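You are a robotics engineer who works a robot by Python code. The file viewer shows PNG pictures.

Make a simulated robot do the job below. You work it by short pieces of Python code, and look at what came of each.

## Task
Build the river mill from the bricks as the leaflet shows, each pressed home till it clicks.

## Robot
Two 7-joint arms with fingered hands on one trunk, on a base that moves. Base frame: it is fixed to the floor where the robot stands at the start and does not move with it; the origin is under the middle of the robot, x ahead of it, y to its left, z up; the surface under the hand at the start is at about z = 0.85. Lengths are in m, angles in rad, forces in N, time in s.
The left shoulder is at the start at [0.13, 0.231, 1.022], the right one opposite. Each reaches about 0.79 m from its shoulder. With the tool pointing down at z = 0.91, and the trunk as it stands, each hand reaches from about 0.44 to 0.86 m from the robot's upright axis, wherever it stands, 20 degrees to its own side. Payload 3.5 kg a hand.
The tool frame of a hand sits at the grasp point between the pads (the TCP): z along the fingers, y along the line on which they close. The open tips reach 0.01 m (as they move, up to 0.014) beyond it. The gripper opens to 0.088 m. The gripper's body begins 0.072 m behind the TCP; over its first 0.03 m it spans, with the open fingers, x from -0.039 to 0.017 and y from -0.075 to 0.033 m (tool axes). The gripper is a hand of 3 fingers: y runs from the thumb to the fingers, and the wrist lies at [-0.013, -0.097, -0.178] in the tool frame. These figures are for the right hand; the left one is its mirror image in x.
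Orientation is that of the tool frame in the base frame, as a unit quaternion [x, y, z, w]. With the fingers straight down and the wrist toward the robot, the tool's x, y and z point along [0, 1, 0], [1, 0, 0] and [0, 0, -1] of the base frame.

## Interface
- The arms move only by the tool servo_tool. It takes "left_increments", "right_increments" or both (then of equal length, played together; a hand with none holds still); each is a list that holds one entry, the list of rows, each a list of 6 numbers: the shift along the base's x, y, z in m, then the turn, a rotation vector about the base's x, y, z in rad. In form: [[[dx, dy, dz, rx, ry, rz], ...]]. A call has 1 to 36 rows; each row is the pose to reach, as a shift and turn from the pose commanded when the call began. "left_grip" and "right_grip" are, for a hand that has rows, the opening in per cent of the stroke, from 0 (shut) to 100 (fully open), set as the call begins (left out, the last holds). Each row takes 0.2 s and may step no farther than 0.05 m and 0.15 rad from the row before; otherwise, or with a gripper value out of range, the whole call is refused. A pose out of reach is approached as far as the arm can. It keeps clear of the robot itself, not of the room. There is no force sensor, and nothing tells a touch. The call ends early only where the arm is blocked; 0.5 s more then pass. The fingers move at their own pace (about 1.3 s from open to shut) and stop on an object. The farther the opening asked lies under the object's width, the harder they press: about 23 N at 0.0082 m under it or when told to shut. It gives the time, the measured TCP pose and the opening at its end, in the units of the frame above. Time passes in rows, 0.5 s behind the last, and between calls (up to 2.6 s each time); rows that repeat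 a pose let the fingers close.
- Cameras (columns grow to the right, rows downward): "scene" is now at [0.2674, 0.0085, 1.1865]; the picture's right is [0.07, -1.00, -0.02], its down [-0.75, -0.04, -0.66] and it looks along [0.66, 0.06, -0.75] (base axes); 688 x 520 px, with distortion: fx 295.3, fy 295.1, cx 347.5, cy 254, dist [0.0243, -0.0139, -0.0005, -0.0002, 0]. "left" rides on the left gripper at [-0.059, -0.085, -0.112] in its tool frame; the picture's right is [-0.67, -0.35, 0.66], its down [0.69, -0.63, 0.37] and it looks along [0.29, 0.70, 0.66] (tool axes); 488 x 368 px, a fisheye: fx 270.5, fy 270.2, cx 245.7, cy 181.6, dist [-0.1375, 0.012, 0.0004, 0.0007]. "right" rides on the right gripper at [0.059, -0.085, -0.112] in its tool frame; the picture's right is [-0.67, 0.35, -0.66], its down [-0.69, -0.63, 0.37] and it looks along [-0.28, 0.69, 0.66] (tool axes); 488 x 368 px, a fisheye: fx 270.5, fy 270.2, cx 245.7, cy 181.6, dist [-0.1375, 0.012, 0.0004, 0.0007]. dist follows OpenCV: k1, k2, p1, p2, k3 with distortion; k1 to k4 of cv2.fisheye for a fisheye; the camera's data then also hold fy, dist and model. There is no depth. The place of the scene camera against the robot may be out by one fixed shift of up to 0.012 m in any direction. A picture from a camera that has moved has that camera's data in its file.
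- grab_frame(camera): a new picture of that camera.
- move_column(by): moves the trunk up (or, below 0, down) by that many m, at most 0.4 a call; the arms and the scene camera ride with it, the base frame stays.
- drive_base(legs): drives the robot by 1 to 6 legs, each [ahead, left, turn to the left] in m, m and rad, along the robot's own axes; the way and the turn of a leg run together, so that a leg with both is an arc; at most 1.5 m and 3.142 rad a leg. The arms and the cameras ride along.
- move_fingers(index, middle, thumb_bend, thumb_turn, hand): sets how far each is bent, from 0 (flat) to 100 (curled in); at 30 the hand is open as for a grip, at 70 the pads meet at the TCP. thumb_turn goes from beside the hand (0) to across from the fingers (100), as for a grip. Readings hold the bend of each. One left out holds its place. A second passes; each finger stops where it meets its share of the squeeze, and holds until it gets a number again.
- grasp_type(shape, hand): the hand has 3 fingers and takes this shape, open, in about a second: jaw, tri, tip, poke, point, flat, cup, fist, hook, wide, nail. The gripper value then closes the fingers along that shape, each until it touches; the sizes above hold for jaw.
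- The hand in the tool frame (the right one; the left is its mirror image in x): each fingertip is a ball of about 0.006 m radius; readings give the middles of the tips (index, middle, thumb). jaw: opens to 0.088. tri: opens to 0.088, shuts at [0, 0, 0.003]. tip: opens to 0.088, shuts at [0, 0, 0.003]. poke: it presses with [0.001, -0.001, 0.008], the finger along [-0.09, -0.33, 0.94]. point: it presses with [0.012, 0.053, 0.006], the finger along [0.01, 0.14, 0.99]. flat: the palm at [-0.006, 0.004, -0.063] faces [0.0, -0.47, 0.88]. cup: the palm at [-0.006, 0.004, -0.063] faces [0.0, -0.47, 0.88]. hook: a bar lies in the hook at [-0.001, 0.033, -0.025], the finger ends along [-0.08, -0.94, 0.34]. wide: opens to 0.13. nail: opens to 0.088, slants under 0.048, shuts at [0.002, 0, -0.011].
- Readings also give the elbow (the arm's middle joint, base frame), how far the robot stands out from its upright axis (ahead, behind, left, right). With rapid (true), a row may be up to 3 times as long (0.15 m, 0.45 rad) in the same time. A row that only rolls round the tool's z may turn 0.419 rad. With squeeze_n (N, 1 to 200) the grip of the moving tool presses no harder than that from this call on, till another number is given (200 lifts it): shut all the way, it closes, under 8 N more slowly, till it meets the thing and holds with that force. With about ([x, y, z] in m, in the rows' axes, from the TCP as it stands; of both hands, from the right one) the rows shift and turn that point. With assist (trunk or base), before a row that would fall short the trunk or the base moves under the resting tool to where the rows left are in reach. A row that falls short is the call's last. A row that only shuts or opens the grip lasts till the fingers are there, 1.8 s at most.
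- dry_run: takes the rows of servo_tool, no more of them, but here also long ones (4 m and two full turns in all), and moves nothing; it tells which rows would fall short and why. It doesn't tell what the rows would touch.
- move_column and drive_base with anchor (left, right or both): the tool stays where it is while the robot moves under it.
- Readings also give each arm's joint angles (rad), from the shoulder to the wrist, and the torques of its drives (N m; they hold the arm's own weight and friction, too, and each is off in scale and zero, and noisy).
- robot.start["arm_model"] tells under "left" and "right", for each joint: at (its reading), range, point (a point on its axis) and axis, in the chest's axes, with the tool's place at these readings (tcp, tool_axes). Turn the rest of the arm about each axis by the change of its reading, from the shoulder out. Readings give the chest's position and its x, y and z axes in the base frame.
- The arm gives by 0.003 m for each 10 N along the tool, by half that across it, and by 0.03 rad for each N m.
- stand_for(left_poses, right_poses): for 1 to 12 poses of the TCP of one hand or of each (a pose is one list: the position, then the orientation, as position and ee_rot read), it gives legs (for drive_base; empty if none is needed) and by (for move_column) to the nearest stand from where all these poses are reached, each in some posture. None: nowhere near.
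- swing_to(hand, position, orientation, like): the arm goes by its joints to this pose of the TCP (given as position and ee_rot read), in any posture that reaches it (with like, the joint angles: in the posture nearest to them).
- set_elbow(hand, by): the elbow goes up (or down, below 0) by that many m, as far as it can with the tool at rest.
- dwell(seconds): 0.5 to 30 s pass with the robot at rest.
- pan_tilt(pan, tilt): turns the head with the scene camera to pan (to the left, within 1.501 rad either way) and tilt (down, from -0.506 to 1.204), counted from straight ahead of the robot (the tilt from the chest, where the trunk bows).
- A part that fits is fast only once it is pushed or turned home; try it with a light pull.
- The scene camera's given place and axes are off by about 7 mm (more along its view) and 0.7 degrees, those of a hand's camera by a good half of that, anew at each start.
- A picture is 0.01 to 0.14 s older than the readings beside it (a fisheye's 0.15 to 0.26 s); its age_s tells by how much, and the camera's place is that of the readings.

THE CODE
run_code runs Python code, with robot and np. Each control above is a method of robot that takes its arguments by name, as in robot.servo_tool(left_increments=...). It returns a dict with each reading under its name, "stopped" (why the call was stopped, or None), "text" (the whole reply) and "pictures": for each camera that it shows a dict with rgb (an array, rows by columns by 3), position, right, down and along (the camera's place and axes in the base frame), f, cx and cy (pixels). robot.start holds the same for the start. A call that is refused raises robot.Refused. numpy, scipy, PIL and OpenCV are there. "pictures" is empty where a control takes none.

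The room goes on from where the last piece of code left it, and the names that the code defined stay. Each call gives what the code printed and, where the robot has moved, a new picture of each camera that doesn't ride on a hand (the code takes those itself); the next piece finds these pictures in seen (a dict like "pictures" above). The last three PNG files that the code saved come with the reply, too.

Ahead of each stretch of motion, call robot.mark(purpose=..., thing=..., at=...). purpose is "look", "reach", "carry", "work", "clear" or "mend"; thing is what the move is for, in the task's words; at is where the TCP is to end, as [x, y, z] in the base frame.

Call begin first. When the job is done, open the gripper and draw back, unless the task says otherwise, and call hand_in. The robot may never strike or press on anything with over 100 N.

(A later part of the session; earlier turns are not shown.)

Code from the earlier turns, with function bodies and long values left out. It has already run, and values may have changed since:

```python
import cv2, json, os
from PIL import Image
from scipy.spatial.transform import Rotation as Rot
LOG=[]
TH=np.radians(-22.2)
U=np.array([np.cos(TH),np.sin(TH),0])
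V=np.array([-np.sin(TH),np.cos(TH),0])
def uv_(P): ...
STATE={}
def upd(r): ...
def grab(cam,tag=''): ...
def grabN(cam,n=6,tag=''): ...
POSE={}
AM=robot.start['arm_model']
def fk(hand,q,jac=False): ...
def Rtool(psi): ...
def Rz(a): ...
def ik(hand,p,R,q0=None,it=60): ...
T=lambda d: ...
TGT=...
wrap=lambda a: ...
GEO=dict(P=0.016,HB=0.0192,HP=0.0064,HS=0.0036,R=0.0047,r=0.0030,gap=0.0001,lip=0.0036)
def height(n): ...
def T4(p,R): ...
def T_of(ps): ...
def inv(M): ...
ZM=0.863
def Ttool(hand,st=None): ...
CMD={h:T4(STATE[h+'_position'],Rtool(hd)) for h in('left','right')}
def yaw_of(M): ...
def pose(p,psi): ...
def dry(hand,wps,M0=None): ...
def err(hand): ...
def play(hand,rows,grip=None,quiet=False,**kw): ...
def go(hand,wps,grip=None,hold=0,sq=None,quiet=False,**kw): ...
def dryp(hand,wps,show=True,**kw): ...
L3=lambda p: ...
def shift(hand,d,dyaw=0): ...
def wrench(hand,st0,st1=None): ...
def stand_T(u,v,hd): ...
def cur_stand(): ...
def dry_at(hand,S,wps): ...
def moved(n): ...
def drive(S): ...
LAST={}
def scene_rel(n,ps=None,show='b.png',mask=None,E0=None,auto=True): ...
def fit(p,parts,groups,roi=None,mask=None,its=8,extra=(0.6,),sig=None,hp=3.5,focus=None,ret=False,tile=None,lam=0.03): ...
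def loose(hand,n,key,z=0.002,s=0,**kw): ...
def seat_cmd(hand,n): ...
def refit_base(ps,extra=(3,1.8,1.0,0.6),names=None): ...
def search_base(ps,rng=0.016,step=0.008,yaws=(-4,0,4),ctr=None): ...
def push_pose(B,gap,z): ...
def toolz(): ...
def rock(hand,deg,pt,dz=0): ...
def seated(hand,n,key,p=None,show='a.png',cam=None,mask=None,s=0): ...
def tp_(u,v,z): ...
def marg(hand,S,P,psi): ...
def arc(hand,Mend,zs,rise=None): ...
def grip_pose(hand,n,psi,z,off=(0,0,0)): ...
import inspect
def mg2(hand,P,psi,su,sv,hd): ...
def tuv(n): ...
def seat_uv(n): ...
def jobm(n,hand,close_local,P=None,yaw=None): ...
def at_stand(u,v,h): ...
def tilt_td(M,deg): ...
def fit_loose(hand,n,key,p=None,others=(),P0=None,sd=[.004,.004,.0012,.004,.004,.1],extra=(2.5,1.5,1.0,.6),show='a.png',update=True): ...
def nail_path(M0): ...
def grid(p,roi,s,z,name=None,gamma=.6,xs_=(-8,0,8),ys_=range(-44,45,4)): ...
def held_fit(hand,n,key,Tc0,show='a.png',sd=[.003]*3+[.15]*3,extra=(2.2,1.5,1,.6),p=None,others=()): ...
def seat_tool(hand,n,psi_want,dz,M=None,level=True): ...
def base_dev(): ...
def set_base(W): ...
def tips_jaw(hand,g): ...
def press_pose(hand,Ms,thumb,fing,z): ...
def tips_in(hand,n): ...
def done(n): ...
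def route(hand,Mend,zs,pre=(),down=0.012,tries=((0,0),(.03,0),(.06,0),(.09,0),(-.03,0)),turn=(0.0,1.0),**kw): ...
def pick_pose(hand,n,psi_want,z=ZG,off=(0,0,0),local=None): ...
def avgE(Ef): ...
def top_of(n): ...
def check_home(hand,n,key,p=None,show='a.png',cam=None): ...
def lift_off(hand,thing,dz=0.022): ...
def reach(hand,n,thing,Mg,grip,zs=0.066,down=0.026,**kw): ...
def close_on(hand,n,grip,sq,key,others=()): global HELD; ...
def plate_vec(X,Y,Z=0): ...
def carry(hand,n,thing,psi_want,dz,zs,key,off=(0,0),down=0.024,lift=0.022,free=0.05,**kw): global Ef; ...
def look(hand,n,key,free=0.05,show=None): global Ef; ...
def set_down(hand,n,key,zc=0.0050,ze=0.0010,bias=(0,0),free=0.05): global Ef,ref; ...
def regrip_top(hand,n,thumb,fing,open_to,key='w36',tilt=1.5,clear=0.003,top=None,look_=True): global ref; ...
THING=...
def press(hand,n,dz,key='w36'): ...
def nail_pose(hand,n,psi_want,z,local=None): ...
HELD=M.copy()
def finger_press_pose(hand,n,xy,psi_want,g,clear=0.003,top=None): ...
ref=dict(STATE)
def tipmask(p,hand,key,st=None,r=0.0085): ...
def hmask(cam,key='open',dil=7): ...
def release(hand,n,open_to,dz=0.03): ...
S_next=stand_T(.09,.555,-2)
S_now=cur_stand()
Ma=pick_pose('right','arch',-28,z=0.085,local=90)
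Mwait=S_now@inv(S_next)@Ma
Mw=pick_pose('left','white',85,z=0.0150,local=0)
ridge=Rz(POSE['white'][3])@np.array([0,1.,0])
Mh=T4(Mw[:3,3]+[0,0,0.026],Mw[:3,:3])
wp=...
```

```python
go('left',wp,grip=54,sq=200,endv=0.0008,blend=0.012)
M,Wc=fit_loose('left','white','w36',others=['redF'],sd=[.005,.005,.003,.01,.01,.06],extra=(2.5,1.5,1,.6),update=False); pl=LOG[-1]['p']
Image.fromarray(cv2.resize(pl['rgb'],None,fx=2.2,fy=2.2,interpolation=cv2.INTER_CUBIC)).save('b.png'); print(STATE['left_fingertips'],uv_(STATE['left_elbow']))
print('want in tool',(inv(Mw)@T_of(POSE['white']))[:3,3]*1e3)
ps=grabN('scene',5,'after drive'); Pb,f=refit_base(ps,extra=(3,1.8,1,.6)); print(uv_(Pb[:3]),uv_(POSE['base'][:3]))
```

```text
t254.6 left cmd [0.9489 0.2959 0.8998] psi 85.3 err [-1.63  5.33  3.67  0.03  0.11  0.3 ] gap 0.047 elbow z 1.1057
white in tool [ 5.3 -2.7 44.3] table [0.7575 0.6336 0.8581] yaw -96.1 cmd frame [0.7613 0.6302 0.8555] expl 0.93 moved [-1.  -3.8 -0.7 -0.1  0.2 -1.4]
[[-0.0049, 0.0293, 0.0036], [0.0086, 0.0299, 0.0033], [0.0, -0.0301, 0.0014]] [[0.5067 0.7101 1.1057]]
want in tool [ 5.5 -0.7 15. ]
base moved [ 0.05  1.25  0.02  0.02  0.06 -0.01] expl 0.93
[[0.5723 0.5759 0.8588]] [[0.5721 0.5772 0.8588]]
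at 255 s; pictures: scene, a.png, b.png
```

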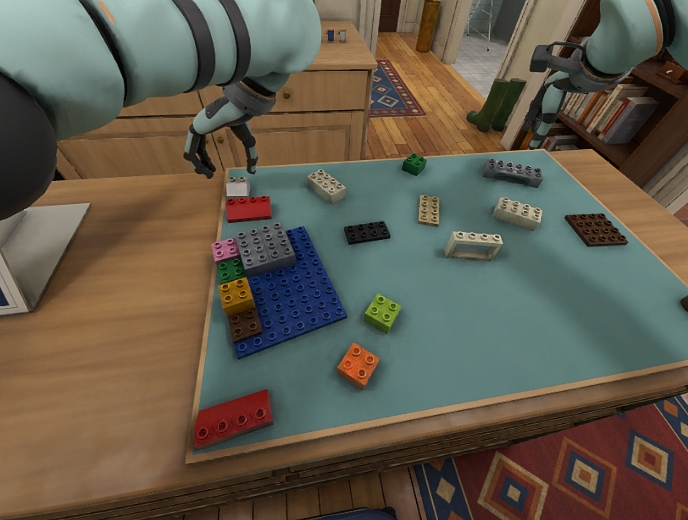

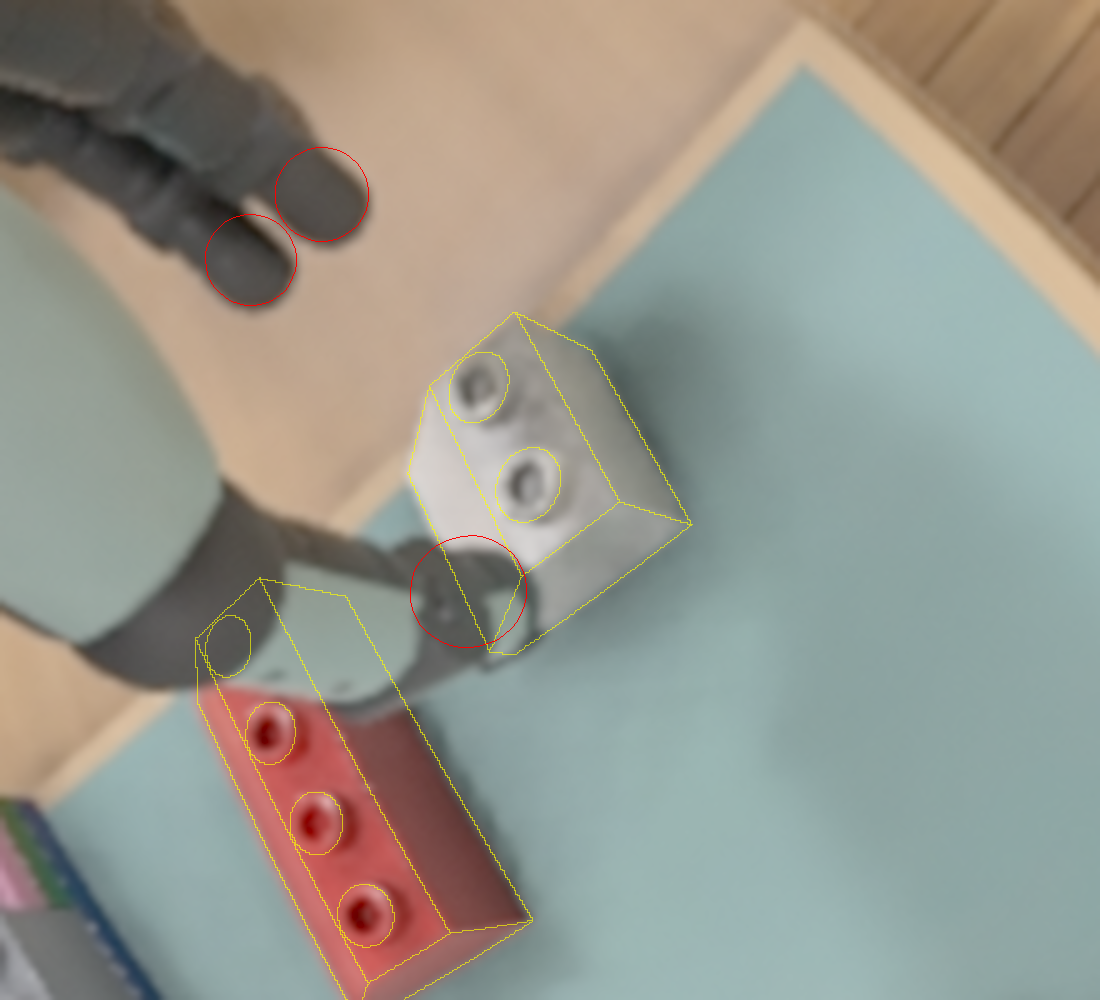

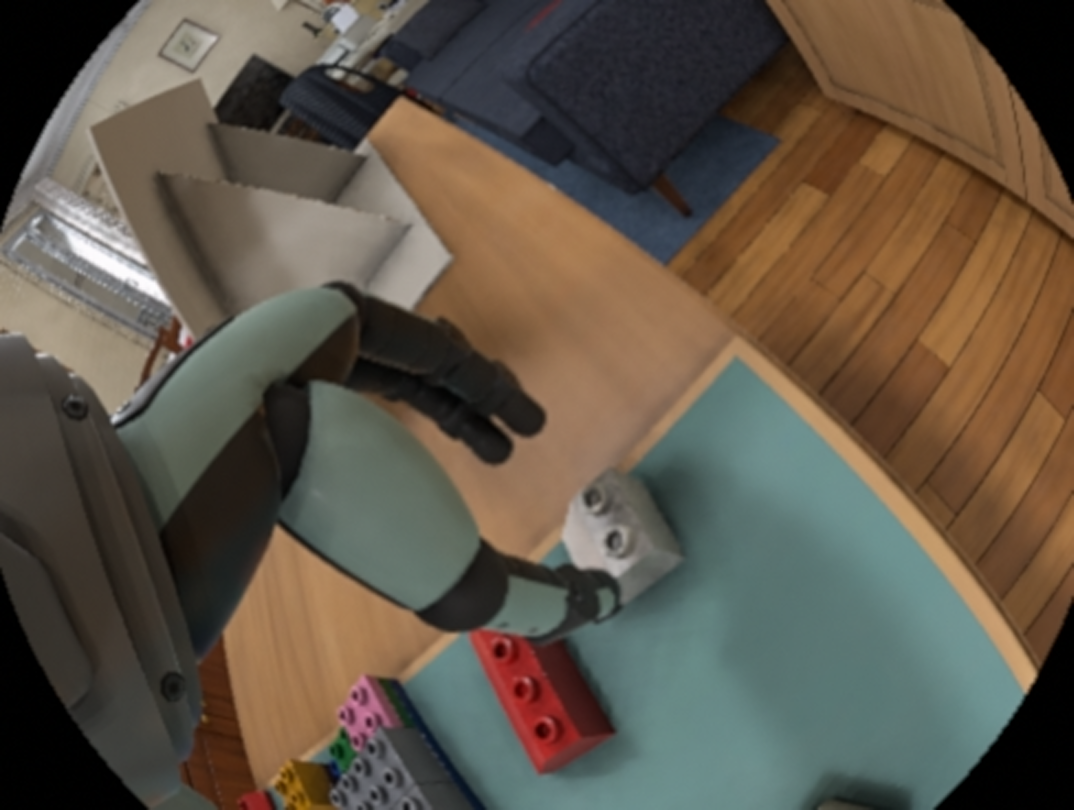

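```python
CMD['left'][:3,3]+=err('left')[:3]*1e-3
d=CMD['left'][:3,:3]@(M[:3,3]-np.array([0.0055,-0.0007,0.0150])); tgt=shift('left',d,np.radians(-1.3))
go('left',[T4(tgt[:3,3]+[0,0,0.018],tgt[:3,:3]),tgt],v=0.012,endv=0.001,blend=0.003)
W=CMD['left']@T4([0,0,0],np.eye(3)); moved('white'); Wc=Ttool('left'); POSE['white'][:2]=(CMD['left']@np.r_[0.0055,-0.0007,0.015,1])[:2]; POSE['white'][3]-=np.radians(1.3)
close_on('left','white',18,10,'w36',others=['redF'])
```

```text
t255.7 left cmd [0.9465 0.2993 0.8742] psi 84.0 err [-0.63 -0.99  0.89  0.36  0.03  0.55] gap 0.047 elbow z 1.092
t257.0 left cmd [0.9465 0.2993 0.8742] psi 84.0 err [-0.63 -0.89  0.99  0.36  0.03  0.55] gap 0.0274 elbow z 1.092
white in tool mm [ 2.64 -1.01 13.43] up axis deg [ 1.  -1.8] x axis -88.3 expl 0.92 tips in part [[-19.9, 7.3, 9.2], [-20.5, -6.7, 10.7], [19.5, 3.4, 11.9]]
at 257 s; pictures: scene, a.png
```

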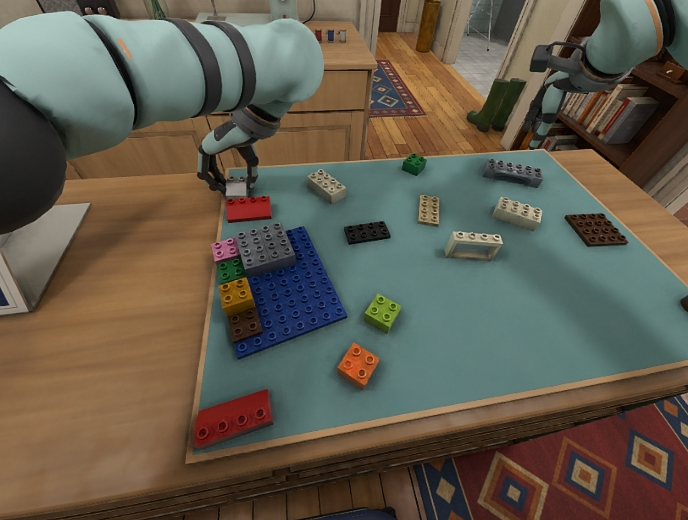

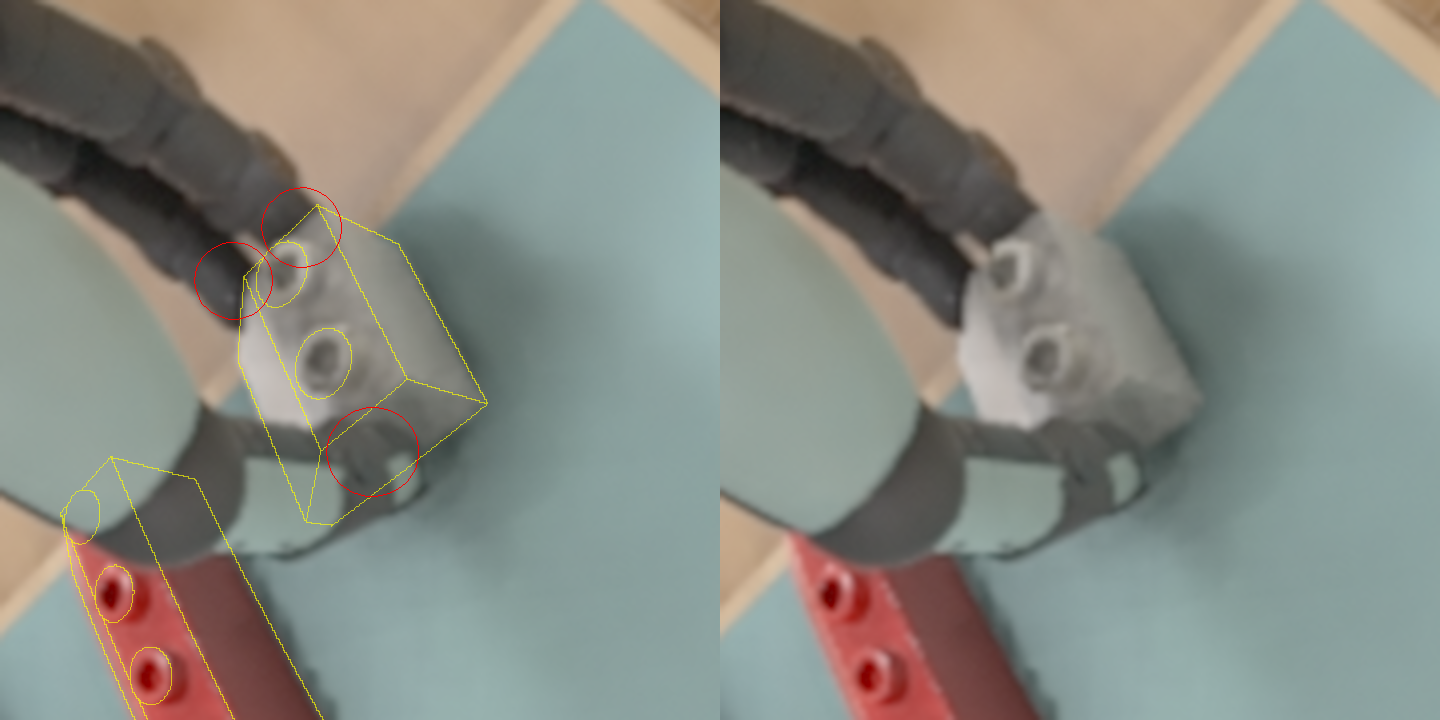

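```python
carry('left','white',THING['white'],103,0.009,0.078,'w36',off=(0.0035,0)); scene_rel('white',ps=LAST['ps'],show='b.png'); print(STATE['left_fingertips'],uv_(STATE['left_elbow']))
```

```text
bulge 0 left hand would fall short: row 4, 5, 6, 7, 8, 9, 10, 11, 12 (row 4: joint 5, 7 at its end (1 is at the shoulder); short by 0.028 m and 0.052 rad; another posture of the 
bulge 0.03 left hand would fall short: row 4, 5, 6, 7, 8, 9, 10, 11, 12 (row 4: joint 5, 7 at its end (1 is at the shoulder); short by 0.032 m and 0.07 rad; another posture of the a
bulge 0.06 left hand would fall short: row 4, 5, 6, 7, 8, 9, 10, 11, 12 (row 4: joint 5, 7 at its end (1 is at the shoulder); short by 0.038 m and 0.087 rad; another posture of the 
bulge 0.09 left hand would fall short: row 4, 5, 6, 7, 8, 9, 10, 11, 12, 13 (row 4: joint 5, 7 at its end (1 is at the shoulder); short by 0.028 m and 0.07 rad; another posture of t
bulge -0.03 left hand would fall short: row 4, 5, 6, 7, 8, 9, 10, 11, 12 (row 4: joint 5, 7 at its end (1 is at the shoulder); short by 0.021 m and 0.035 rad; another posture of the 
Traceback (most recent call last):
  File "code161", line 1, in <module>
    carry('left','white',THING['white'],103,0.009,0.078,'w36',off=(0.0035,0)); scene_rel('white',ps=LAST['ps'],show='b.png'); print(STATE['left_fingertips'],uv_(STATE['left_elbow']))
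    ~~~~~^^^^^^^^^^^^^^^^^^^^^^^^^^^^^^^^^^^^^^^^^^^^^^^^^^^^^^^^^^^^^^^^^^^^
  File "code134", line 7, in carry
    wp=route(hand,Mh,ZM+zs,pre=[shift(hand,[0,0,lift])],down=down,**pk); pk.pop('turn',None); pk.pop('tries',None)
  File "code122", line 17, in route
    raise RuntimeError('no route')
RuntimeError: no route
at 257 s; pictures: scene
```

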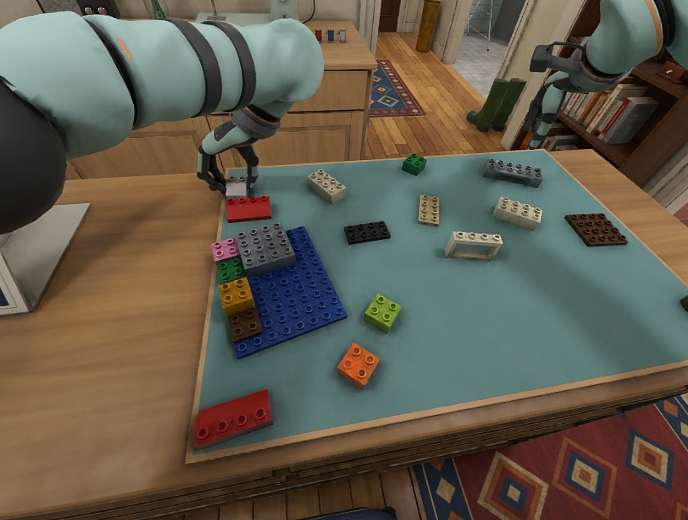

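```python
print(STATE['left_joint angles'],STATE['right_joint angles'])
Mh=seat_tool('left','white',103,0.009); Mh[:3,3]+=plate_vec(0.0035,0)
def ik_now(hand,Mw,q0):
    Rc=np.array(STATE['chest axes']).T; pc=np.array(STATE['chest position']); return ik(hand,Rc.T@(Mw[:3,3]-pc),Rc.T@Mw[:3,:3],q0,80)
for q0 in (STATE['left_joint angles'],AM['left']['at']):
    for nm,Mx in (('here',CMD['left']),('seat',Mh)):
        q,e,mg,el=ik_now('left',Mx,q0); print(nm,q.round(2),round(e,4),round(mg,2))
print(dry('left',[shift('left',[0,0,.06]),T4(Mh[:3,3]+[0,0,.04],Mh[:3,:3]),Mh])['text'][:500])
```

```text
[2.208, 0.339, -1.988, 0.733, 2.557, -2.199, 2.981] [2.119, 1.429, -1.686, 1.484, -2.155, 1.382, -2.51]
here [ 2.21  0.33 -2.01  0.71  2.56 -2.18  2.94] 0.0 0.06
seat [ 2.96  0.17 -2.52  1.69  2.85 -1.72  2.99] 0.2005 0.01
here [ 2.21  0.33 -2.01  0.71  2.56 -2.18  2.94] 0.0 0.06
seat [ 2.96  0.17 -2.52  1.69  2.85 -1.72  2.99] 0.2005 0.01
left hand would fall short: row 2, 3 (row 2: joint 5, 7 at its end (1 is at the shoulder); short by 0.21 m and 0.314 rad; another posture of the arm reaches the last pose; with assist the robot looks for a place from which the rows are in reach)
left fingertips at the last pose, as now bent (base frame): [[0.713, 0.391, 0.889], [0.699, 0.393, 0.89], [0.704, 0.352, 0.891]]
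at 257 s; pictures: scene
```

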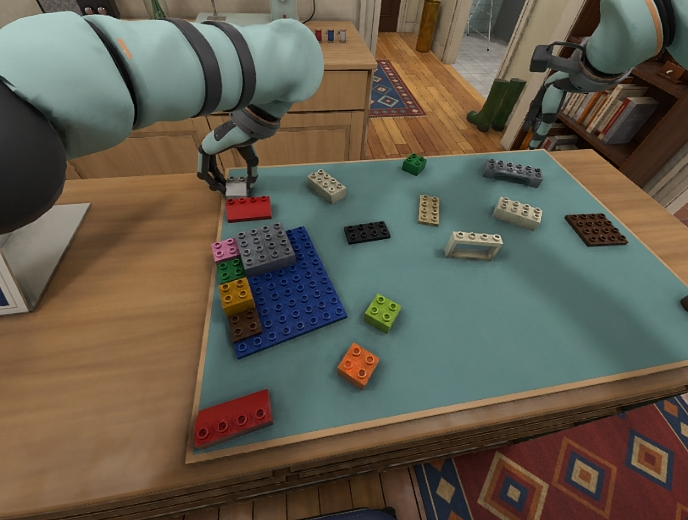

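```python
rng=np.random.default_rng(0); RG=np.array(AM['left']['range'])
def all_ik(hand,Mx,N=40):
    out=[]
    for i in range(N):
        q0=rng.uniform(RG[:,0],RG[:,1]); q0[:4]=np.array([2.2,1.2,-1.3,1.6])+rng.normal(0,.5,4); q0=np.clip(q0,RG[:,0]+.05,RG[:,1]-.05)
        q,e,mg,el=ik_now(hand,Mx,q0)
        if e<1.5e-3: out.append((q,mg,np.array(STATE['chest position'])+np.array(STATE['chest axes']).T@el))
    return out
for nm,Mx in (('seat',Mh),('here',CMD['left'])):
    sol=all_ik('left',Mx,60); print(nm,len(sol)); shown=[]
    for q,mg,el in sorted(sol,key=lambda s:-s[1]):
        if all(np.abs(q-s).max()>0.5 for s in shown): shown.append(q); print('  ',q.round(2),'margin %.2f'%mg,'elbow',uv_(el)[0].round(2))
```

```text
seat 22
   [ 2.45  0.63 -1.82  1.82 -1.68  2.19 -0.59] margin 0.52 elbow [0.48 0.78 1.18]
here 51
   [ 2.22  0.33 -2.04  0.71 -2.06  2.16 -1.72] margin 0.52 elbow [0.51 0.71 1.09]
   [ 2.15 -0.32  1.84  0.71  0.33  1.99 -2.3 ] margin 0.09 elbow [0.46 0.59 1.03]
   [ 2.   -0.32  1.37  0.71 -1.02 -2.19  2.21] margin 0.08 elbow [0.46 0.6  1.  ]
   [ 2.21  0.33 -2.01  0.71  2.56 -2.18  2.94] margin 0.06 elbow [0.51 0.71 1.09]
   [ 1.97  0.35 -1.29  0.71  2.24 -2.71 -2.98] margin 0.02 elbow [0.52 0.73 1.04]
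at 257 s; pictures: none, as the robot has not moved
```

```python
Mup=shift('left',[0,0,0.11]); Mup[:3,3]-=0.02*U
Mend=pose(tp_(.65,.62,ZM+0.125),T(95))
qa,e,mg,_=ik_now('left',Mup,STATE['left_joint angles']); print(qa.round(2),e,mg)
qb,e,mg,_=ik_now('left',Mend,[2.3,.45,-1.9,1.2,-1.9,2.17,-1.2]); print(qb.round(2),e,mg)
Rc=np.array(STATE['chest axes']).T; pc=np.array(STATE['chest position'])
for s in np.linspace(0,1,11):
    q=qa+(qb-qa)*s; p,R,J,P=fk('left',q,True); print(round(s,1),'tcp',uv_(pc+Rc@p)[0].round(2),'z axis',uv_(Rc@R[:,2])[0].round(2),'wrist',uv_(pc+Rc@P[6])[0].round(2))
print(dry('left',[Mup])['text'].split('\n')[0][:200])
```

```text
[ 2.43  0.37 -2.1   0.72  2.84 -2.37  2.96] 4.085224891847138e-16 0.027193448074102733
[ 2.59  0.51 -2.09  1.21 -1.88  2.39 -1.49] 1.9982547815044068e-16 0.37218778269412756
0.0 tcp [0.74 0.63 0.98] z axis [-0.  0. -1.] wrist [0.72 0.57 1.12]
0.1 tcp [0.8  0.62 1.  ] z axis [ 0.19  0.   -0.98] wrist [0.74 0.57 1.12]
0.2 tcp [0.86 0.59 1.04] z axis [ 0.4   0.05 -0.92] wrist [0.75 0.56 1.13]
0.3 tcp [0.89 0.53 1.08] z axis [ 0.63  0.1  -0.77] wrist [0.75 0.54 1.15]
0.4 tcp [0.88 0.47 1.12] z axis [ 0.84  0.06 -0.54] wrist [0.75 0.51 1.16]
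0.5 tcp [0.84 0.4  1.11] z axis [ 0.95 -0.15 -0.29] wrist [0.72 0.49 1.15]
0.6 tcp [0.78 0.38 1.07] z axis [ 0.85 -0.48 -0.2 ] wrist [0.7  0.48 1.14]
0.7 tcp [0.73 0.4  1.01] z axis [ 0.61 -0.71 -0.37] wrist [0.68 0.49 1.12]
0.8 tcp [0.69 0.47 0.97] z axis [ 0.33 -0.65 -0.69] wrist [0.66 0.51 1.11]
0.9 tcp [0.67 0.55 0.96] z axis [ 0.13 -0.34 -0.93] wrist [0.65 0.54 1.11]
1.0 tcp [0.65 0.62 0.98] z axis [-0.  0. -1.] wrist [0.64 0.56 1.12]
every row is in reach
at 257 s; pictures: scene
```

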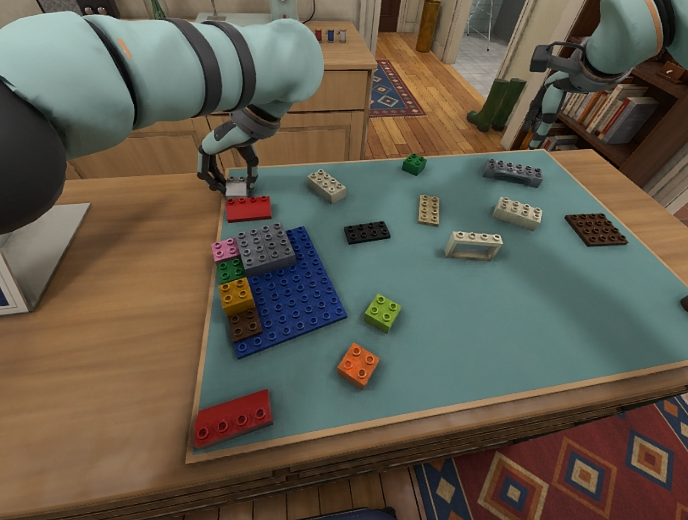

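```python
robot.mark(purpose='carry',thing=THING['white'],at=L3(seat_tool('left','white',103,0)[:3,3]))
go('left',[shift('left',[0,0,0.03]),Mup],endv=0.01,blend=0.005)
try:
    r=upd(robot.swing_to(hand='left',position=L3(Mend[:3,3]),orientation=Rot.from_matrix(Mend[:3,:3]).as_quat().tolist(),like=qb.tolist())); CMD['left']=Mend.copy()
    print(r['stopped'],STATE['t'],STATE['left_joint angles'],err('left').round(1),STATE['left_finger_gap'])
except robot.Refused as e: print('refused',e)
```

```text
t258.5 left cmd [0.928  0.3068 0.9842] psi 84.0 err [-0.02 -1.25 -0.11  0.25  0.06  0.19] gap 0.0267 elbow z 1.1528
refused it found no way there; nothing moved
at 259 s; pictures: scene
```

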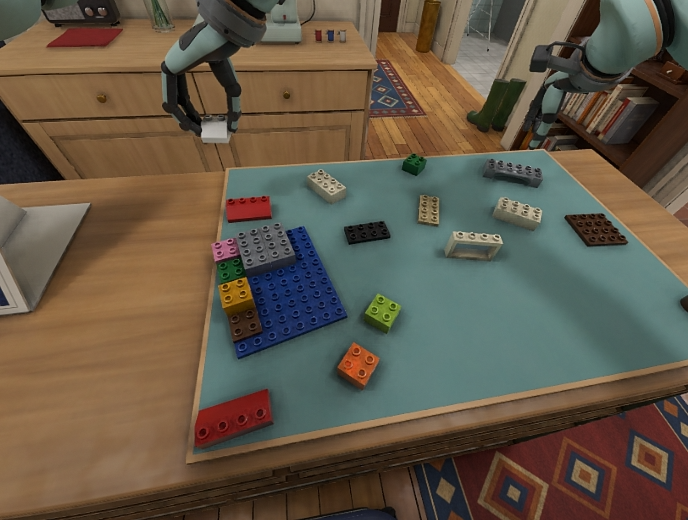

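```python
qa=np.array(STATE['left_joint angles']); print(qa)
Rc=np.array(STATE['chest axes']).T; pc=np.array(STATE['chest position'])
def swing_stats(qa,qb):
    P=np.array([pc+Rc@fk('left',qa+(qb-qa)*s)[0] for s in np.linspace(0,1,15)]); d=P[-1]-P[0]; t=np.clip((P-P[0])@d/(d@d+1e-9),0,1)
    return np.linalg.norm(P-P[0]-t[:,None]*d,axis=1).max(), min(P[0,2],P[-1,2])-P[:,2].min(), P[:,2].min(), uv_(P)[:,1].min()
cands=[]
for u_ in (.54,.6,.66,.72):
  for v_ in (.48,.55,.62):
    for z_ in (.10,.16):
      for ps__ in (40,60,80,100):
        Mx=pose(tp_(u_,v_,ZM+z_),T(ps__)); q,e,mg,_=ik_now('left',Mx,[2.4,.5,-1.9,1.3,-1.9,2.0,-1.4])
        if e<1e-3 and mg>0.05: cands.append((swing_stats(qa,q),(u_,v_,z_,ps__),q,Mx))
cands.sort(key=lambda c:c[0][0])
for c in cands[:14]: print(np.round(c[0],3),c[1],c[2].round(2))
```

```text
[ 2.402  0.396 -2.002  0.745  2.796 -2.438  3.044]
[0.243 0.    0.984 0.299] (0.72, 0.48, 0.16, 40) [ 2.52  0.19 -1.89  0.69 -2.01  2.01 -2.21]
[0.253 0.008 0.951 0.3  ] (0.72, 0.48, 0.1, 40) [ 2.45  0.23 -1.88  0.87 -2.02  1.9  -2.  ]
[0.253 0.    0.984 0.29 ] (0.66, 0.48, 0.16, 40) [ 2.61  0.34 -1.81  1.1  -2.02  2.05 -1.97]
[0.253 0.    0.984 0.349] (0.72, 0.55, 0.16, 40) [ 2.53  0.48 -1.86  1.09 -2.05  1.95 -2.06]
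[0.26  0.01  0.949 0.35 ] (0.72, 0.55, 0.1, 40) [ 2.45  0.49 -1.87  1.21 -2.06  1.85 -1.88]
[0.262 0.    0.984 0.34 ] (0.72, 0.55, 0.16, 60) [ 2.54  0.31 -2.    0.8  -2.02  2.19 -2.05]
[0.263 0.012 0.946 0.291] (0.66, 0.48, 0.1, 40) [ 2.52  0.34 -1.82  1.22 -2.03  1.94 -1.78]
[0.264 0.014 0.945 0.387] (0.66, 0.62, 0.1, 40) [ 2.5   0.8  -1.83  1.71 -2.14  1.9  -1.72]
[0.264 0.    0.984 0.284] (0.66, 0.48, 0.16, 60) [ 2.62  0.17 -1.98  0.81 -1.97  2.29 -1.98]
[0.267 0.    0.984 0.336] (0.66, 0.55, 0.16, 40) [ 2.6   0.59 -1.8   1.4  -2.07  2.02 -1.9 ]
[0.268 0.011 0.948 0.4  ] (0.72, 0.62, 0.1, 40) [ 2.44  0.72 -1.87  1.44 -2.12  1.82 -1.86]
[0.271 0.012 0.946 0.34 ] (0.72, 0.55, 0.1, 60) [ 2.46  0.34 -1.96  0.96 -2.02  2.08 -1.84]
[0.271 0.    0.984 0.278] (0.6, 0.48, 0.16, 40) [ 2.66  0.42 -1.73  1.36 -2.03  2.12 -1.81]
[0.272 0.    0.984 0.397] (0.72, 0.62, 0.16, 40) [ 2.53  0.71 -1.85  1.33 -2.1   1.91 -2.03]
at 259 s; pictures: none, as the robot has not moved
```

```python
import inspect
import time
S0=cur_stand(); Rc=np.array(STATE['chest axes']).T; pc=np.array(STATE['chest position']); Ch=inv(S0)@T4(pc,Rc)
print(Ch.round(3))
def ikr(hand,x,y,z,psi,q0,it=40):
    Mx=inv(Ch)@T4([x,y,z],Rtool(np.radians(psi))); return ik(hand,Mx[:3,3],Mx[:3,:3],q0,it)
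xs=np.arange(.35,.801,.05); ys=np.arange(-.15,.601,.05); ds=np.arange(-120,106,15)
t0=time.time(); SB=np.full((len(xs),len(ys),len(ds)),-1.); QB=np.zeros(SB.shape+(7,))
i0=list(ds).index(0)
for i,x in enumerate(xs):
    for j,y in enumerate(ys):
        q,e,mg_,el=ikr('left',x,y,0.90,0,np.array(AM['left']['at']),50); qs=q
        for rng_ in (range(i0,len(ds)),range(i0-1,-1,-1)):
            q=qs
            for k in rng_:
                q,e,mg_,el=ikr('left',x,y,0.90,ds[k],q,26); QB[i,j,k]=q
                SB[i,j,k]=mg_ if e<2e-3 else -min(1,e*10)
print(time.time()-t0)
np.set_printoptions(linewidth=220)
for k in (list(ds).index(a) for a in (-90,-75,-45,0,45,75,90,105)):
    print('psi',ds[k],' y:',ys.round(2)); 
    for i,x in enumerate(xs): print('  x %.2f'%x,' '.join('%5.2f'%v for v in SB[i,:,k]))
```

```text
.35  0.47  0.32  0.18  0.07 -0.10 -0.29 -0.21 -0.15  0.03  0.13  0.13  0.06 -0.06 -0.27 -0.50 -0.79
  x 0.40  0.61  0.46  0.33  0.23  0.16  0.12  0.13  0.18  0.20  0.20  0.13  0.06 -0.06 -0.28 -0.59 -1.00
  x 0.45  0.78  0.63  0.50  0.41  0.34  0.31  0.31  0.35  0.34  0.16  0.08  0.01 -0.29 -0.65 -1.00 -1.00
  x 0.50  0.84  0.82  0.70  0.61  0.54  0.51  0.51  0.50  0.39  0.25  0.09 -0.13 -0.48 -0.76 -0.28  0.01
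  x 0.55  0.76  0.93  0.90  0.83  0.76  0.68  0.60  0.51  0.43  0.35  0.28  0.21  0.16  0.12  0.17 -0.27
  x 0.60  0.66  0.82  0.89  0.83  0.76  0.68  0.61  0.54  0.48  0.41  0.36  0.31  0.29  0.31 -0.29 -0.64
  x 0.65  0.44  0.67  0.83  0.85  0.78  0.72  0.66  0.60  0.55  0.50  0.48  0.51 -0.08 -0.38 -0.68 -0.99
  x 0.70 -0.36 -0.16  0.25  0.59  0.72  0.78  0.76  0.73  0.65  0.44 -0.09 -0.27 -0.49 -0.74 -1.00 -1.00
  x 0.75 -0.76 -0.55 -0.43 -0.31 -0.23 -0.18 -0.19 -0.21 -0.27 -0.38 -0.49 -0.68 -0.89 -1.00 -1.00 -1.00
  x 0.80 -1.00 -1.00 -0.86 -0.75 -0.67 -0.62 -0.62 -0.64 -0.70 -0.80 -0.92 -1.00 -1.00 -1.00 -1.00 -1.00
psi -45  y: [-0.15 -0.1  -0.05  0.    0.05  0.1   0.15  0.2   0.25  0.3   0.35  0.4   0.45  0.5   0.55  0.6 ]
  x 0.35  0.43  0.26  0.11 -0.17 -0.70 -1.00 -1.00 -1.00 -0.80 -0.26  0.09  0.06  0.06  0.08  0.12  0.10
  x 0.40  0.55  0.38  0.24  0.11  0.02 -0.23 -0.29 -0.04  0.03  0.10  0.22  0.25  0.23  0.22  0.16  0.07
  x 0.45  0.68  0.52  0.39  0.27  0.19  0.14  0.12  0.15  0.20  0.27  0.37  0.36  0.27  0.18  0.08 -0.32
  x 0.50  0.85  0.69  0.56  0.45  0.38  0.33  0.31  0.33  0.38  0.45  0.44  0.31  0.20  0.09 -0.21 -0.58
  x 0.55  0.81  0.88  0.75  0.65  0.58  0.53  0.52  0.53  0.58  0.65  0.51  0.36  0.24  0.15  0.24  0.51
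  x 0.60  0.74  0.90  0.98  0.87  0.80  0.76  0.74  0.76  0.80  0.70  0.61  0.54  0.51  0.53  0.62 -0.18
  x 0.65  0.63  0.80  0.95  1.09  1.06  1.01  0.96  0.90  0.83  0.76  0.70  0.67  0.68  0.54 -0.19 -0.49
  x 0.70 -0.05  0.64  0.80  0.95  1.07  1.05  0.99  0.93  0.88  0.84  0.82  0.68 -0.02 -0.27 -0.53 -0.79
  x 0.75 -0.48 -0.25 -0.09  0.45  0.64  0.73  0.76  0.73  0.66  0.49 -0.05 -0.23 -0.42 -0.64 -0.88 -1.00
  x 0.80 -0.92 -0.71 -0.53 -0.40 -0.30 -0.24 -0.22 -0.23 -0.28 -0.37 -0.49 -0.64 -0.81 -1.00 -1.00 -1.00
psi 0  y: [-0.15 -0.1  -0.05  0.    0.05  0.1   0.15  0.2   0.25  0.3   0.35  0.4   0.45  0.5   0.55  0.6 ]
  x 0.35  0.29  0.25  0.22  0.07 -0.43 -1.00 -1.00 -1.00 -1.00 -1.00 -0.91 -0.14 -0.34 -0.32 -0.15  0.03
  x 0.40  0.41  0.38  0.33  0.18  0.04 -0.38 -0.75 -0.83 -0.75 -0.66 -0.25  0.08  0.13  0.12  0.14  0.18
  x 0.45  0.54  0.51  0.46  0.31  0.18  0.08  0.01 -0.09 -0.02  0.05  0.12  0.22  0.30  0.29  0.31  0.34
  x 0.50  0.68  0.66  0.60  0.46  0.34  0.25  0.19  0.17  0.18  0.22  0.29  0.38  0.47  0.46  0.47  0.51
  x 0.55  0.68  0.80  0.78  0.64  0.53  0.44  0.39  0.36  0.37  0.41  0.47  0.56  0.64  0.62  0.63  0.51
  x 0.60  0.62  0.80  0.93  0.84  0.73  0.65  0.59  0.57  0.58  0.61  0.68  0.77  0.85  0.83  0.77  0.76
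  x 0.65  0.51  0.71  0.88  1.04  0.96  0.88  0.82  0.80  0.81  0.84  0.91  1.00  1.05  0.98  0.95  0.64
  x 0.70 -0.12  0.56  0.76  0.92  1.07  1.15  1.09  1.06  1.07  1.11  1.17  1.17  1.06  0.86  0.51 -0.20
  x 0.75 -0.48 -0.23  0.17  0.69  0.88  0.99  1.06  1.09  1.09  1.04  0.96  0.83  0.61 -0.06 -0.31 -0.58
  x 0.80 -0.86 -0.63 -0.43 -0.25 -0.10  0.33  0.53  0.59  0.58  0.49  0.16 -0.14 -0.29 -0.47 -0.67 -0.96
psi 45  y: [-0.15 -0.1  -0.05  0.    0.05  0.1   0.15  0.2   0.25  0.3   0.35  0.4   0.45  0.5   0.55  0.6 ]
  x 0.35 -0.06 -0.17 -0.26 -0.34 -0.41 -0.46 -0.32 -0.77 -0.85 -1.00 -1.00 -0.86 -0.30  0.01 -0.04  0.02
  x 0.40  0.02  0.03  0.02  0.01  0.01 -0.02 -0.07 -0.23 -0.54 -0.54 -0.34 -0.13  0.08  0.20  0.18  0.19
  x 0.45  0.10  0.11  0.10  0.09  0.07  0.04  0.03  0.06  0.06  0.05  0.09  0.15  0.23  0.35  0.35  0.36
  x 0.50  0.18  0.18  0.18  0.17  0.15  0.14  0.14  0.18  0.25  0.24  0.26  0.32  0.40  0.51  0.52  0.52
  x 0.55  0.27  0.26  0.26  0.25  0.24  0.24  0.26  0.30  0.39  0.43  0.46  0.51  0.59  0.70  0.70  0.70
  x 0.60  0.13  0.37  0.35  0.34  0.34  0.35  0.38  0.43  0.52  0.65  0.67  0.72  0.80  0.91  0.91  0.94
  x 0.65 -0.35 -0.02  0.50  0.47  0.46  0.48  0.52  0.58  0.67  0.79  0.91  0.97  1.05  1.12  1.13  0.95
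  x 0.70 -0.68 -0.37 -0.11  0.62  0.65  0.65  0.69  0.75  0.84  0.93  0.98  1.04  1.11  1.00  0.80  0.43
  x 0.75 -1.00 -0.75 -0.49 -0.24 -0.05  0.57  0.76  0.87  0.93  0.94  0.91  0.84  0.70 -1.00 -0.14 -0.35
  x 0.80 -1.00 -1.00 -0.88 -0.67 -0.49 -0.32 -0.19 -0.12 -0.05 -0.04 -0.07 -0.15 -0.24 -0.37 -0.55 -0.74
psi 75  y: [-0.15 -0.1  -0.05  0.    0.05  0.1   0.15  0.2   0.25  0.3   0.35  0.4   0.45  0.5   0.55  0.6 ]
  x 0.35 -1.00 -1.00 -1.00 -0.87 -0.89 -0.96 -1.00 -0.94 -0.47 -0.29 -0.42 -0.33 -0.07  0.10  0.15  0.14
  x 0.40 -1.00 -1.00 -0.83 -0.47 -0.48 -0.51 -0.54 -0.58 -0.56 -0.54 -0.82 -0.07  0.15  0.25  0.32  0.31
  x 0.45 -1.00 -1.00 -0.63 -0.22  0.01  0.01  0.01 -0.03 -0.10 -0.20 -0.24  0.01  0.28  0.41  0.50  0.48
  x 0.50 -0.92 -0.84 -0.40  0.01  0.01  0.01  0.01 -0.02 -0.05 -0.06  0.02  0.13  0.31  0.54  0.68  0.66
  x 0.55 -0.55 -0.53 -0.18  0.01  0.02  0.04  0.04  0.04  0.04  0.08  0.14  0.25  0.40  0.59  0.80  0.84
  x 0.60 -0.59 -0.54 -0.02  0.03  0.07  0.09  0.11  0.13  0.15  0.19  0.26  0.36  0.51  0.68  0.87  0.97
  x 0.65 -0.92 -0.56 -0.20  0.11  0.14  0.17  0.20  0.23  0.26  0.32  0.39  0.50  0.64  0.81  0.90  0.79
  x 0.70 -1.00 -0.89 -0.64 -0.35 -0.10  0.31  0.32  0.35  0.40  0.46  0.55  0.67  0.81  0.75  0.48 -0.14
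  x 0.75 -1.00 -1.00 -1.00 -0.75 -0.54 -0.36 -0.20 -0.06  0.23  0.40  0.39  0.17 -0.09 -1.00 -0.38 -0.56
  x 0.80 -1.00 -1.00 -1.00 -1.00 -0.99 -0.78 -0.63 -0.56 -0.46 -0.42 -0.45 -0.48 -0.55 -0.65 -0.77 -0.96
psi 90  y: [-0.15 -0.1  -0.05  0.    0.05  0.1   0.15  0.2   0.25  0.3   0.35  0.4   0.45  0.5   0.55  0.6 ]
  x 0.35 -1.00 -1.00 -1.00 -1.00 -1.00 -1.00 -1.00 -1.00 -0.93 -0.58 -0.17  0.03  0.08  0.16  0.22  0.22
  x 0.40 -1.00 -1.00 -1.00 -1.00 -0.91 -0.63 -0.67 -0.70 -0.86 -1.00 -1.00 -1.00  0.14  0.25  0.40  0.39
  x 0.45 -1.00 -1.00 -1.00 -1.00 -0.78 -0.27 -0.14 -0.32 -0.56 -0.67 -0.57 -0.44 -0.34  0.15  0.40  0.57
  x 0.50 -1.00 -1.00 -1.00 -1.00 -0.62 -0.15  0.01 -0.08 -0.18 -0.18 -0.13 -0.13  0.03  0.20  0.42  0.64
  x 0.55 -1.00 -1.00 -1.00 -1.00 -0.49 -0.06  0.01  0.01  0.01 -0.03  0.01  0.06  0.16  0.30  0.48  0.69
  x 0.60 -1.00 -1.00 -1.00 -0.86 -0.37  0.01  0.01  0.01  0.03  0.06  0.11  0.18  0.28  0.41  0.58  0.79
  x 0.65 -1.00 -0.96 -0.62 -0.83 -0.15  0.01  0.03  0.07  0.12  0.17  0.23  0.31  0.41  0.56  0.76  0.56
  x 0.70 -1.00 -1.00 -0.93 -0.64 -0.38 -0.15  0.15  0.18  0.24  0.30  0.38  0.48  0.64  0.40 -0.13 -0.32
  x 0.75 -1.00 -1.00 -1.00 -1.00 -0.82 -0.65 -0.48 -0.33 -0.25 -0.21 -0.21 -0.24 -0.32 -1.00 -0.58 -0.76
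  x 0.80 -1.00 -1.00 -1.00 -1.00 -1.00 -1.00 -0.89 -0.83 -0.72 -0.66 -0.70 -0.72 -0.78 -0.87 -0.98 -1.00
psi 105  y: [-0.15 -0.1  -0.05  0.    0.05  0.1   0.15  0.2   0.25  0.3   0.35  0.4   0.45  0.5   0.55  0.6 ]
  x 0.35 -1.00 -1.00 -1.00 -1.00 -1.00 -1.00 -1.00 -1.00 -1.00 -1.00 -0.68 -0.25  0.05  0.13  0.24  0.28
  x 0.40 -1.00 -1.00 -1.00 -1.00 -1.00 -1.00 -0.91 -0.97 -1.00 -1.00 -1.00 -1.00  0.07  0.18  0.16  0.34
  x 0.45 -1.00 -1.00 -1.00 -1.00 -1.00 -1.00 -0.83 -0.81 -1.00 -1.00 -1.00 -1.00 -0.67 -0.60  0.03  0.28
  x 0.50 -1.00 -1.00 -1.00 -1.00 -1.00 -1.00 -0.72 -0.66 -0.75 -0.78 -0.69 -0.46 -0.19 -0.09  0.12  0.33
  x 0.55 -1.00 -1.00 -1.00 -1.00 -1.00 -1.00 -0.64 -0.40 -0.39 -0.31 -0.15 -0.06  0.01  0.10  0.24  0.42
  x 0.60 -1.00 -1.00 -1.00 -1.00 -1.00 -1.00 -0.66 -0.19 -0.02 -0.02  0.01  0.04  0.12  0.23  0.37  0.56
  x 0.65 -1.00 -1.00 -1.00 -1.00 -1.00 -1.00 -0.63 -0.18 -0.02  0.01  0.07  0.15  0.25  0.38  0.53 -0.10
  x 0.70 -1.00 -1.00 -1.00 -1.00 -1.00 -1.00 -0.30 -0.32  0.11  0.13  0.24  0.21 -0.07 -0.20 -0.37 -0.55
  x 0.75 -1.00 -1.00 -1.00 -1.00 -1.00 -0.95 -0.76 -0.62 -0.53 -0.49 -0.47 -0.51 -0.59 -1.00 -0.83 -1.00
  x 0.80 -1.00 -1.00 -1.00 -1.00 -1.00 -1.00 -1.00 -1.00 -1.00 -0.92 -0.97 -1.00 -1.00 -1.00 -1.00 -1.00
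at 259 s; pictures: none, as the robot has not moved
```

```python
from scipy.interpolate import RegularGridInterpolator
SBI=RegularGridInterpolator((xs,ys,ds),SB,bounds_error=False,fill_value=-1)
mg2_old=mg2
def mg2(hand,P,psi,su,sv,hd):
    if hand=='right': return mg2_old(hand,P,psi,su,sv,hd)
    h=np.radians(hd); du=P[0]-su; dv=P[1]-sv; x=np.cos(h)*du+np.sin(h)*dv; y=-np.sin(h)*du+np.cos(h)*dv; d=(psi-hd+180)%360-180
    return SBI(np.stack([x,y,d+0*x],-1))
su,sv,hh=np.meshgrid(np.arange(-.12,.101,.02),np.arange(.1,.70,.02),np.arange(-20,46,2.5),indexing='ij')
YB=np.degrees(POSE['base'][3]-TH); print(YB, {n:seat_uv(n).round(3) for n in TGT})
Wm=mg2('left',seat_uv('white'),YB+90+180,su,sv,hh)
jobs={'arch':[90],'tan':[90],'creamB':[90,0],'creamA':[90,0],'window':[0,90],'brown44':[0],'redF':[0],'redN':[0],'black':[90],'orange':[0],'round':[0],'green22':[0],'lime':[0]}
order=list(jobs); JM={}
for n in jobs:
    for hand in ('left','right'):
        for c in jobs[n]: JM[(n,hand,(c,))]=jobm(n,hand,c)
best={n:np.max([JM[k] for k in JM if k[0]==n and k[2][0]==jobs[n][0]],0) for n in jobs}
ok=Wm>0.1
for m_ in (1,2,3,4,5,6,7,8):
    s=np.min([Wm]+[best[n] for n in order[:m_]],0); ix=np.unravel_index(s.argmax(),s.shape); print(order[m_-1],round(s.max(),2),su[ix].round(2),sv[ix].round(2),hh[ix])
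cost=np.hypot(su-.088,sv-.558)+0.3*np.radians(abs(hh+2)); c2=np.where(ok,cost,9)
for i in np.argsort(c2.ravel())[:8]:
    ix=np.unravel_index(i,su.shape); print(su[ix].round(2),sv[ix].round(2),hh[ix],Wm[ix].round(2))
print('present'); at_stand(.08,.56,-2.5)
```

```text
193.86628933112968 {'greenP': array([0.607, 0.635]), 'brownP': array([0.529, 0.616]), 'greyA': array([0.615, 0.604]), 'greyB': array([0.622, 0.573]), 'pink': array([0.623, 0.639]), 'yellow': array([0.545, 0.62 ]), 'white': array([0.514, 0.612]), 'arch': array([0.541, 0.57 ]), 'tan': array([0.541, 0.57 ]), 'creamB': array([0.622, 0.573]), 'creamA': array([0.622, 0.573]), 'window': array([0.613, 0.612]), 'brown44': array([0.619, 0.589]), 'redF': array([0.603, 0.585]), 'redN': array([0.634, 0.593]), 'black': array([0.619, 0.589]), 'orange': array([0.622, 0.573]), 'round': array([0.537, 0.519]), 'green22': array([0.537, 0.519]), 'lime': array([0.537, 0.519])}
arch 0.17 0.02 0.24 42.5
tan 0.16 -0.02 0.1 5.0
creamB 0.16 -0.02 0.1 5.0
creamA 0.04 0.1 0.1 17.5
window 0.04 0.1 0.1 17.5
brown44 -0.0 0.1 0.1 15.0
redF -0.0 0.1 0.1 15.0
redN -0.04 0.06 0.1 7.5
-0.12 0.28 7.5 0.1
-0.12 0.26 5.0 0.1
-0.12 0.24 2.5 0.1
-0.12 0.22 0.0 0.12
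-0.1 0.22 2.5 0.1
-0.12 0.26 7.5 0.13
-0.1 0.2 0.0 0.1
-0.1 0.26 10.0 0.1
present
  arch [('right', 90, 0.1)]
  tan [('right', 90, 0.1)]
  creamB [('right', 90, 0.07)]
  creamA [('left', 90, 0.73), ('left', 0, 0.53), ('right', 90, 0.07), ('right', 0, 0.06)]
  window [('right', 0, 0.4)]
  brown44 [('right', 0, 0.38)]
  redF [('left', 0, 0.63)]
  redN []
  black [('left', 90, 0.51), ('right', 90, 0.4)]
  orange [('left', 0, 0.16), ('right', 0, 0.19)]
  round [('right', 0, 0.19)]
  green22 [('right', 0, 0.23)]
  lime [('left', 0, 0.31), ('right', 0, 0.22)]
at 259 s; pictures: none, as the robot has not moved
```

```python
print(tuv('white'), POSE['white'], HELD[:3,3], uv_(CMD['left'][:3,3]))
Pw,yw=tuv('white')
for psi in (84,-96): print(psi, mg2('left',Pw,psi,np.array([.088]),np.array([.558]),np.array([-2.])))
print(mg2('left',seat_uv('white'),-76.2,np.array([.088]),np.array([.558]),np.array([-2.])))
p=grab('scene'); 
from PIL import Image
Image.fromarray(p['rgb']).resize((1376,1040),Image.LANCZOS).save('s.png')
```

```text
(array([0.7577, 0.6346]), np.float64(-96.00239454565528)) [ 0.9414  0.3013  0.8588 -2.063 ] [ 0.0026 -0.001   0.0134] [[0.7433 0.6347 0.9842]]
84 [0.026]
-96 [0.4494]
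[0.2267]
at 259 s; pictures: s.png
```

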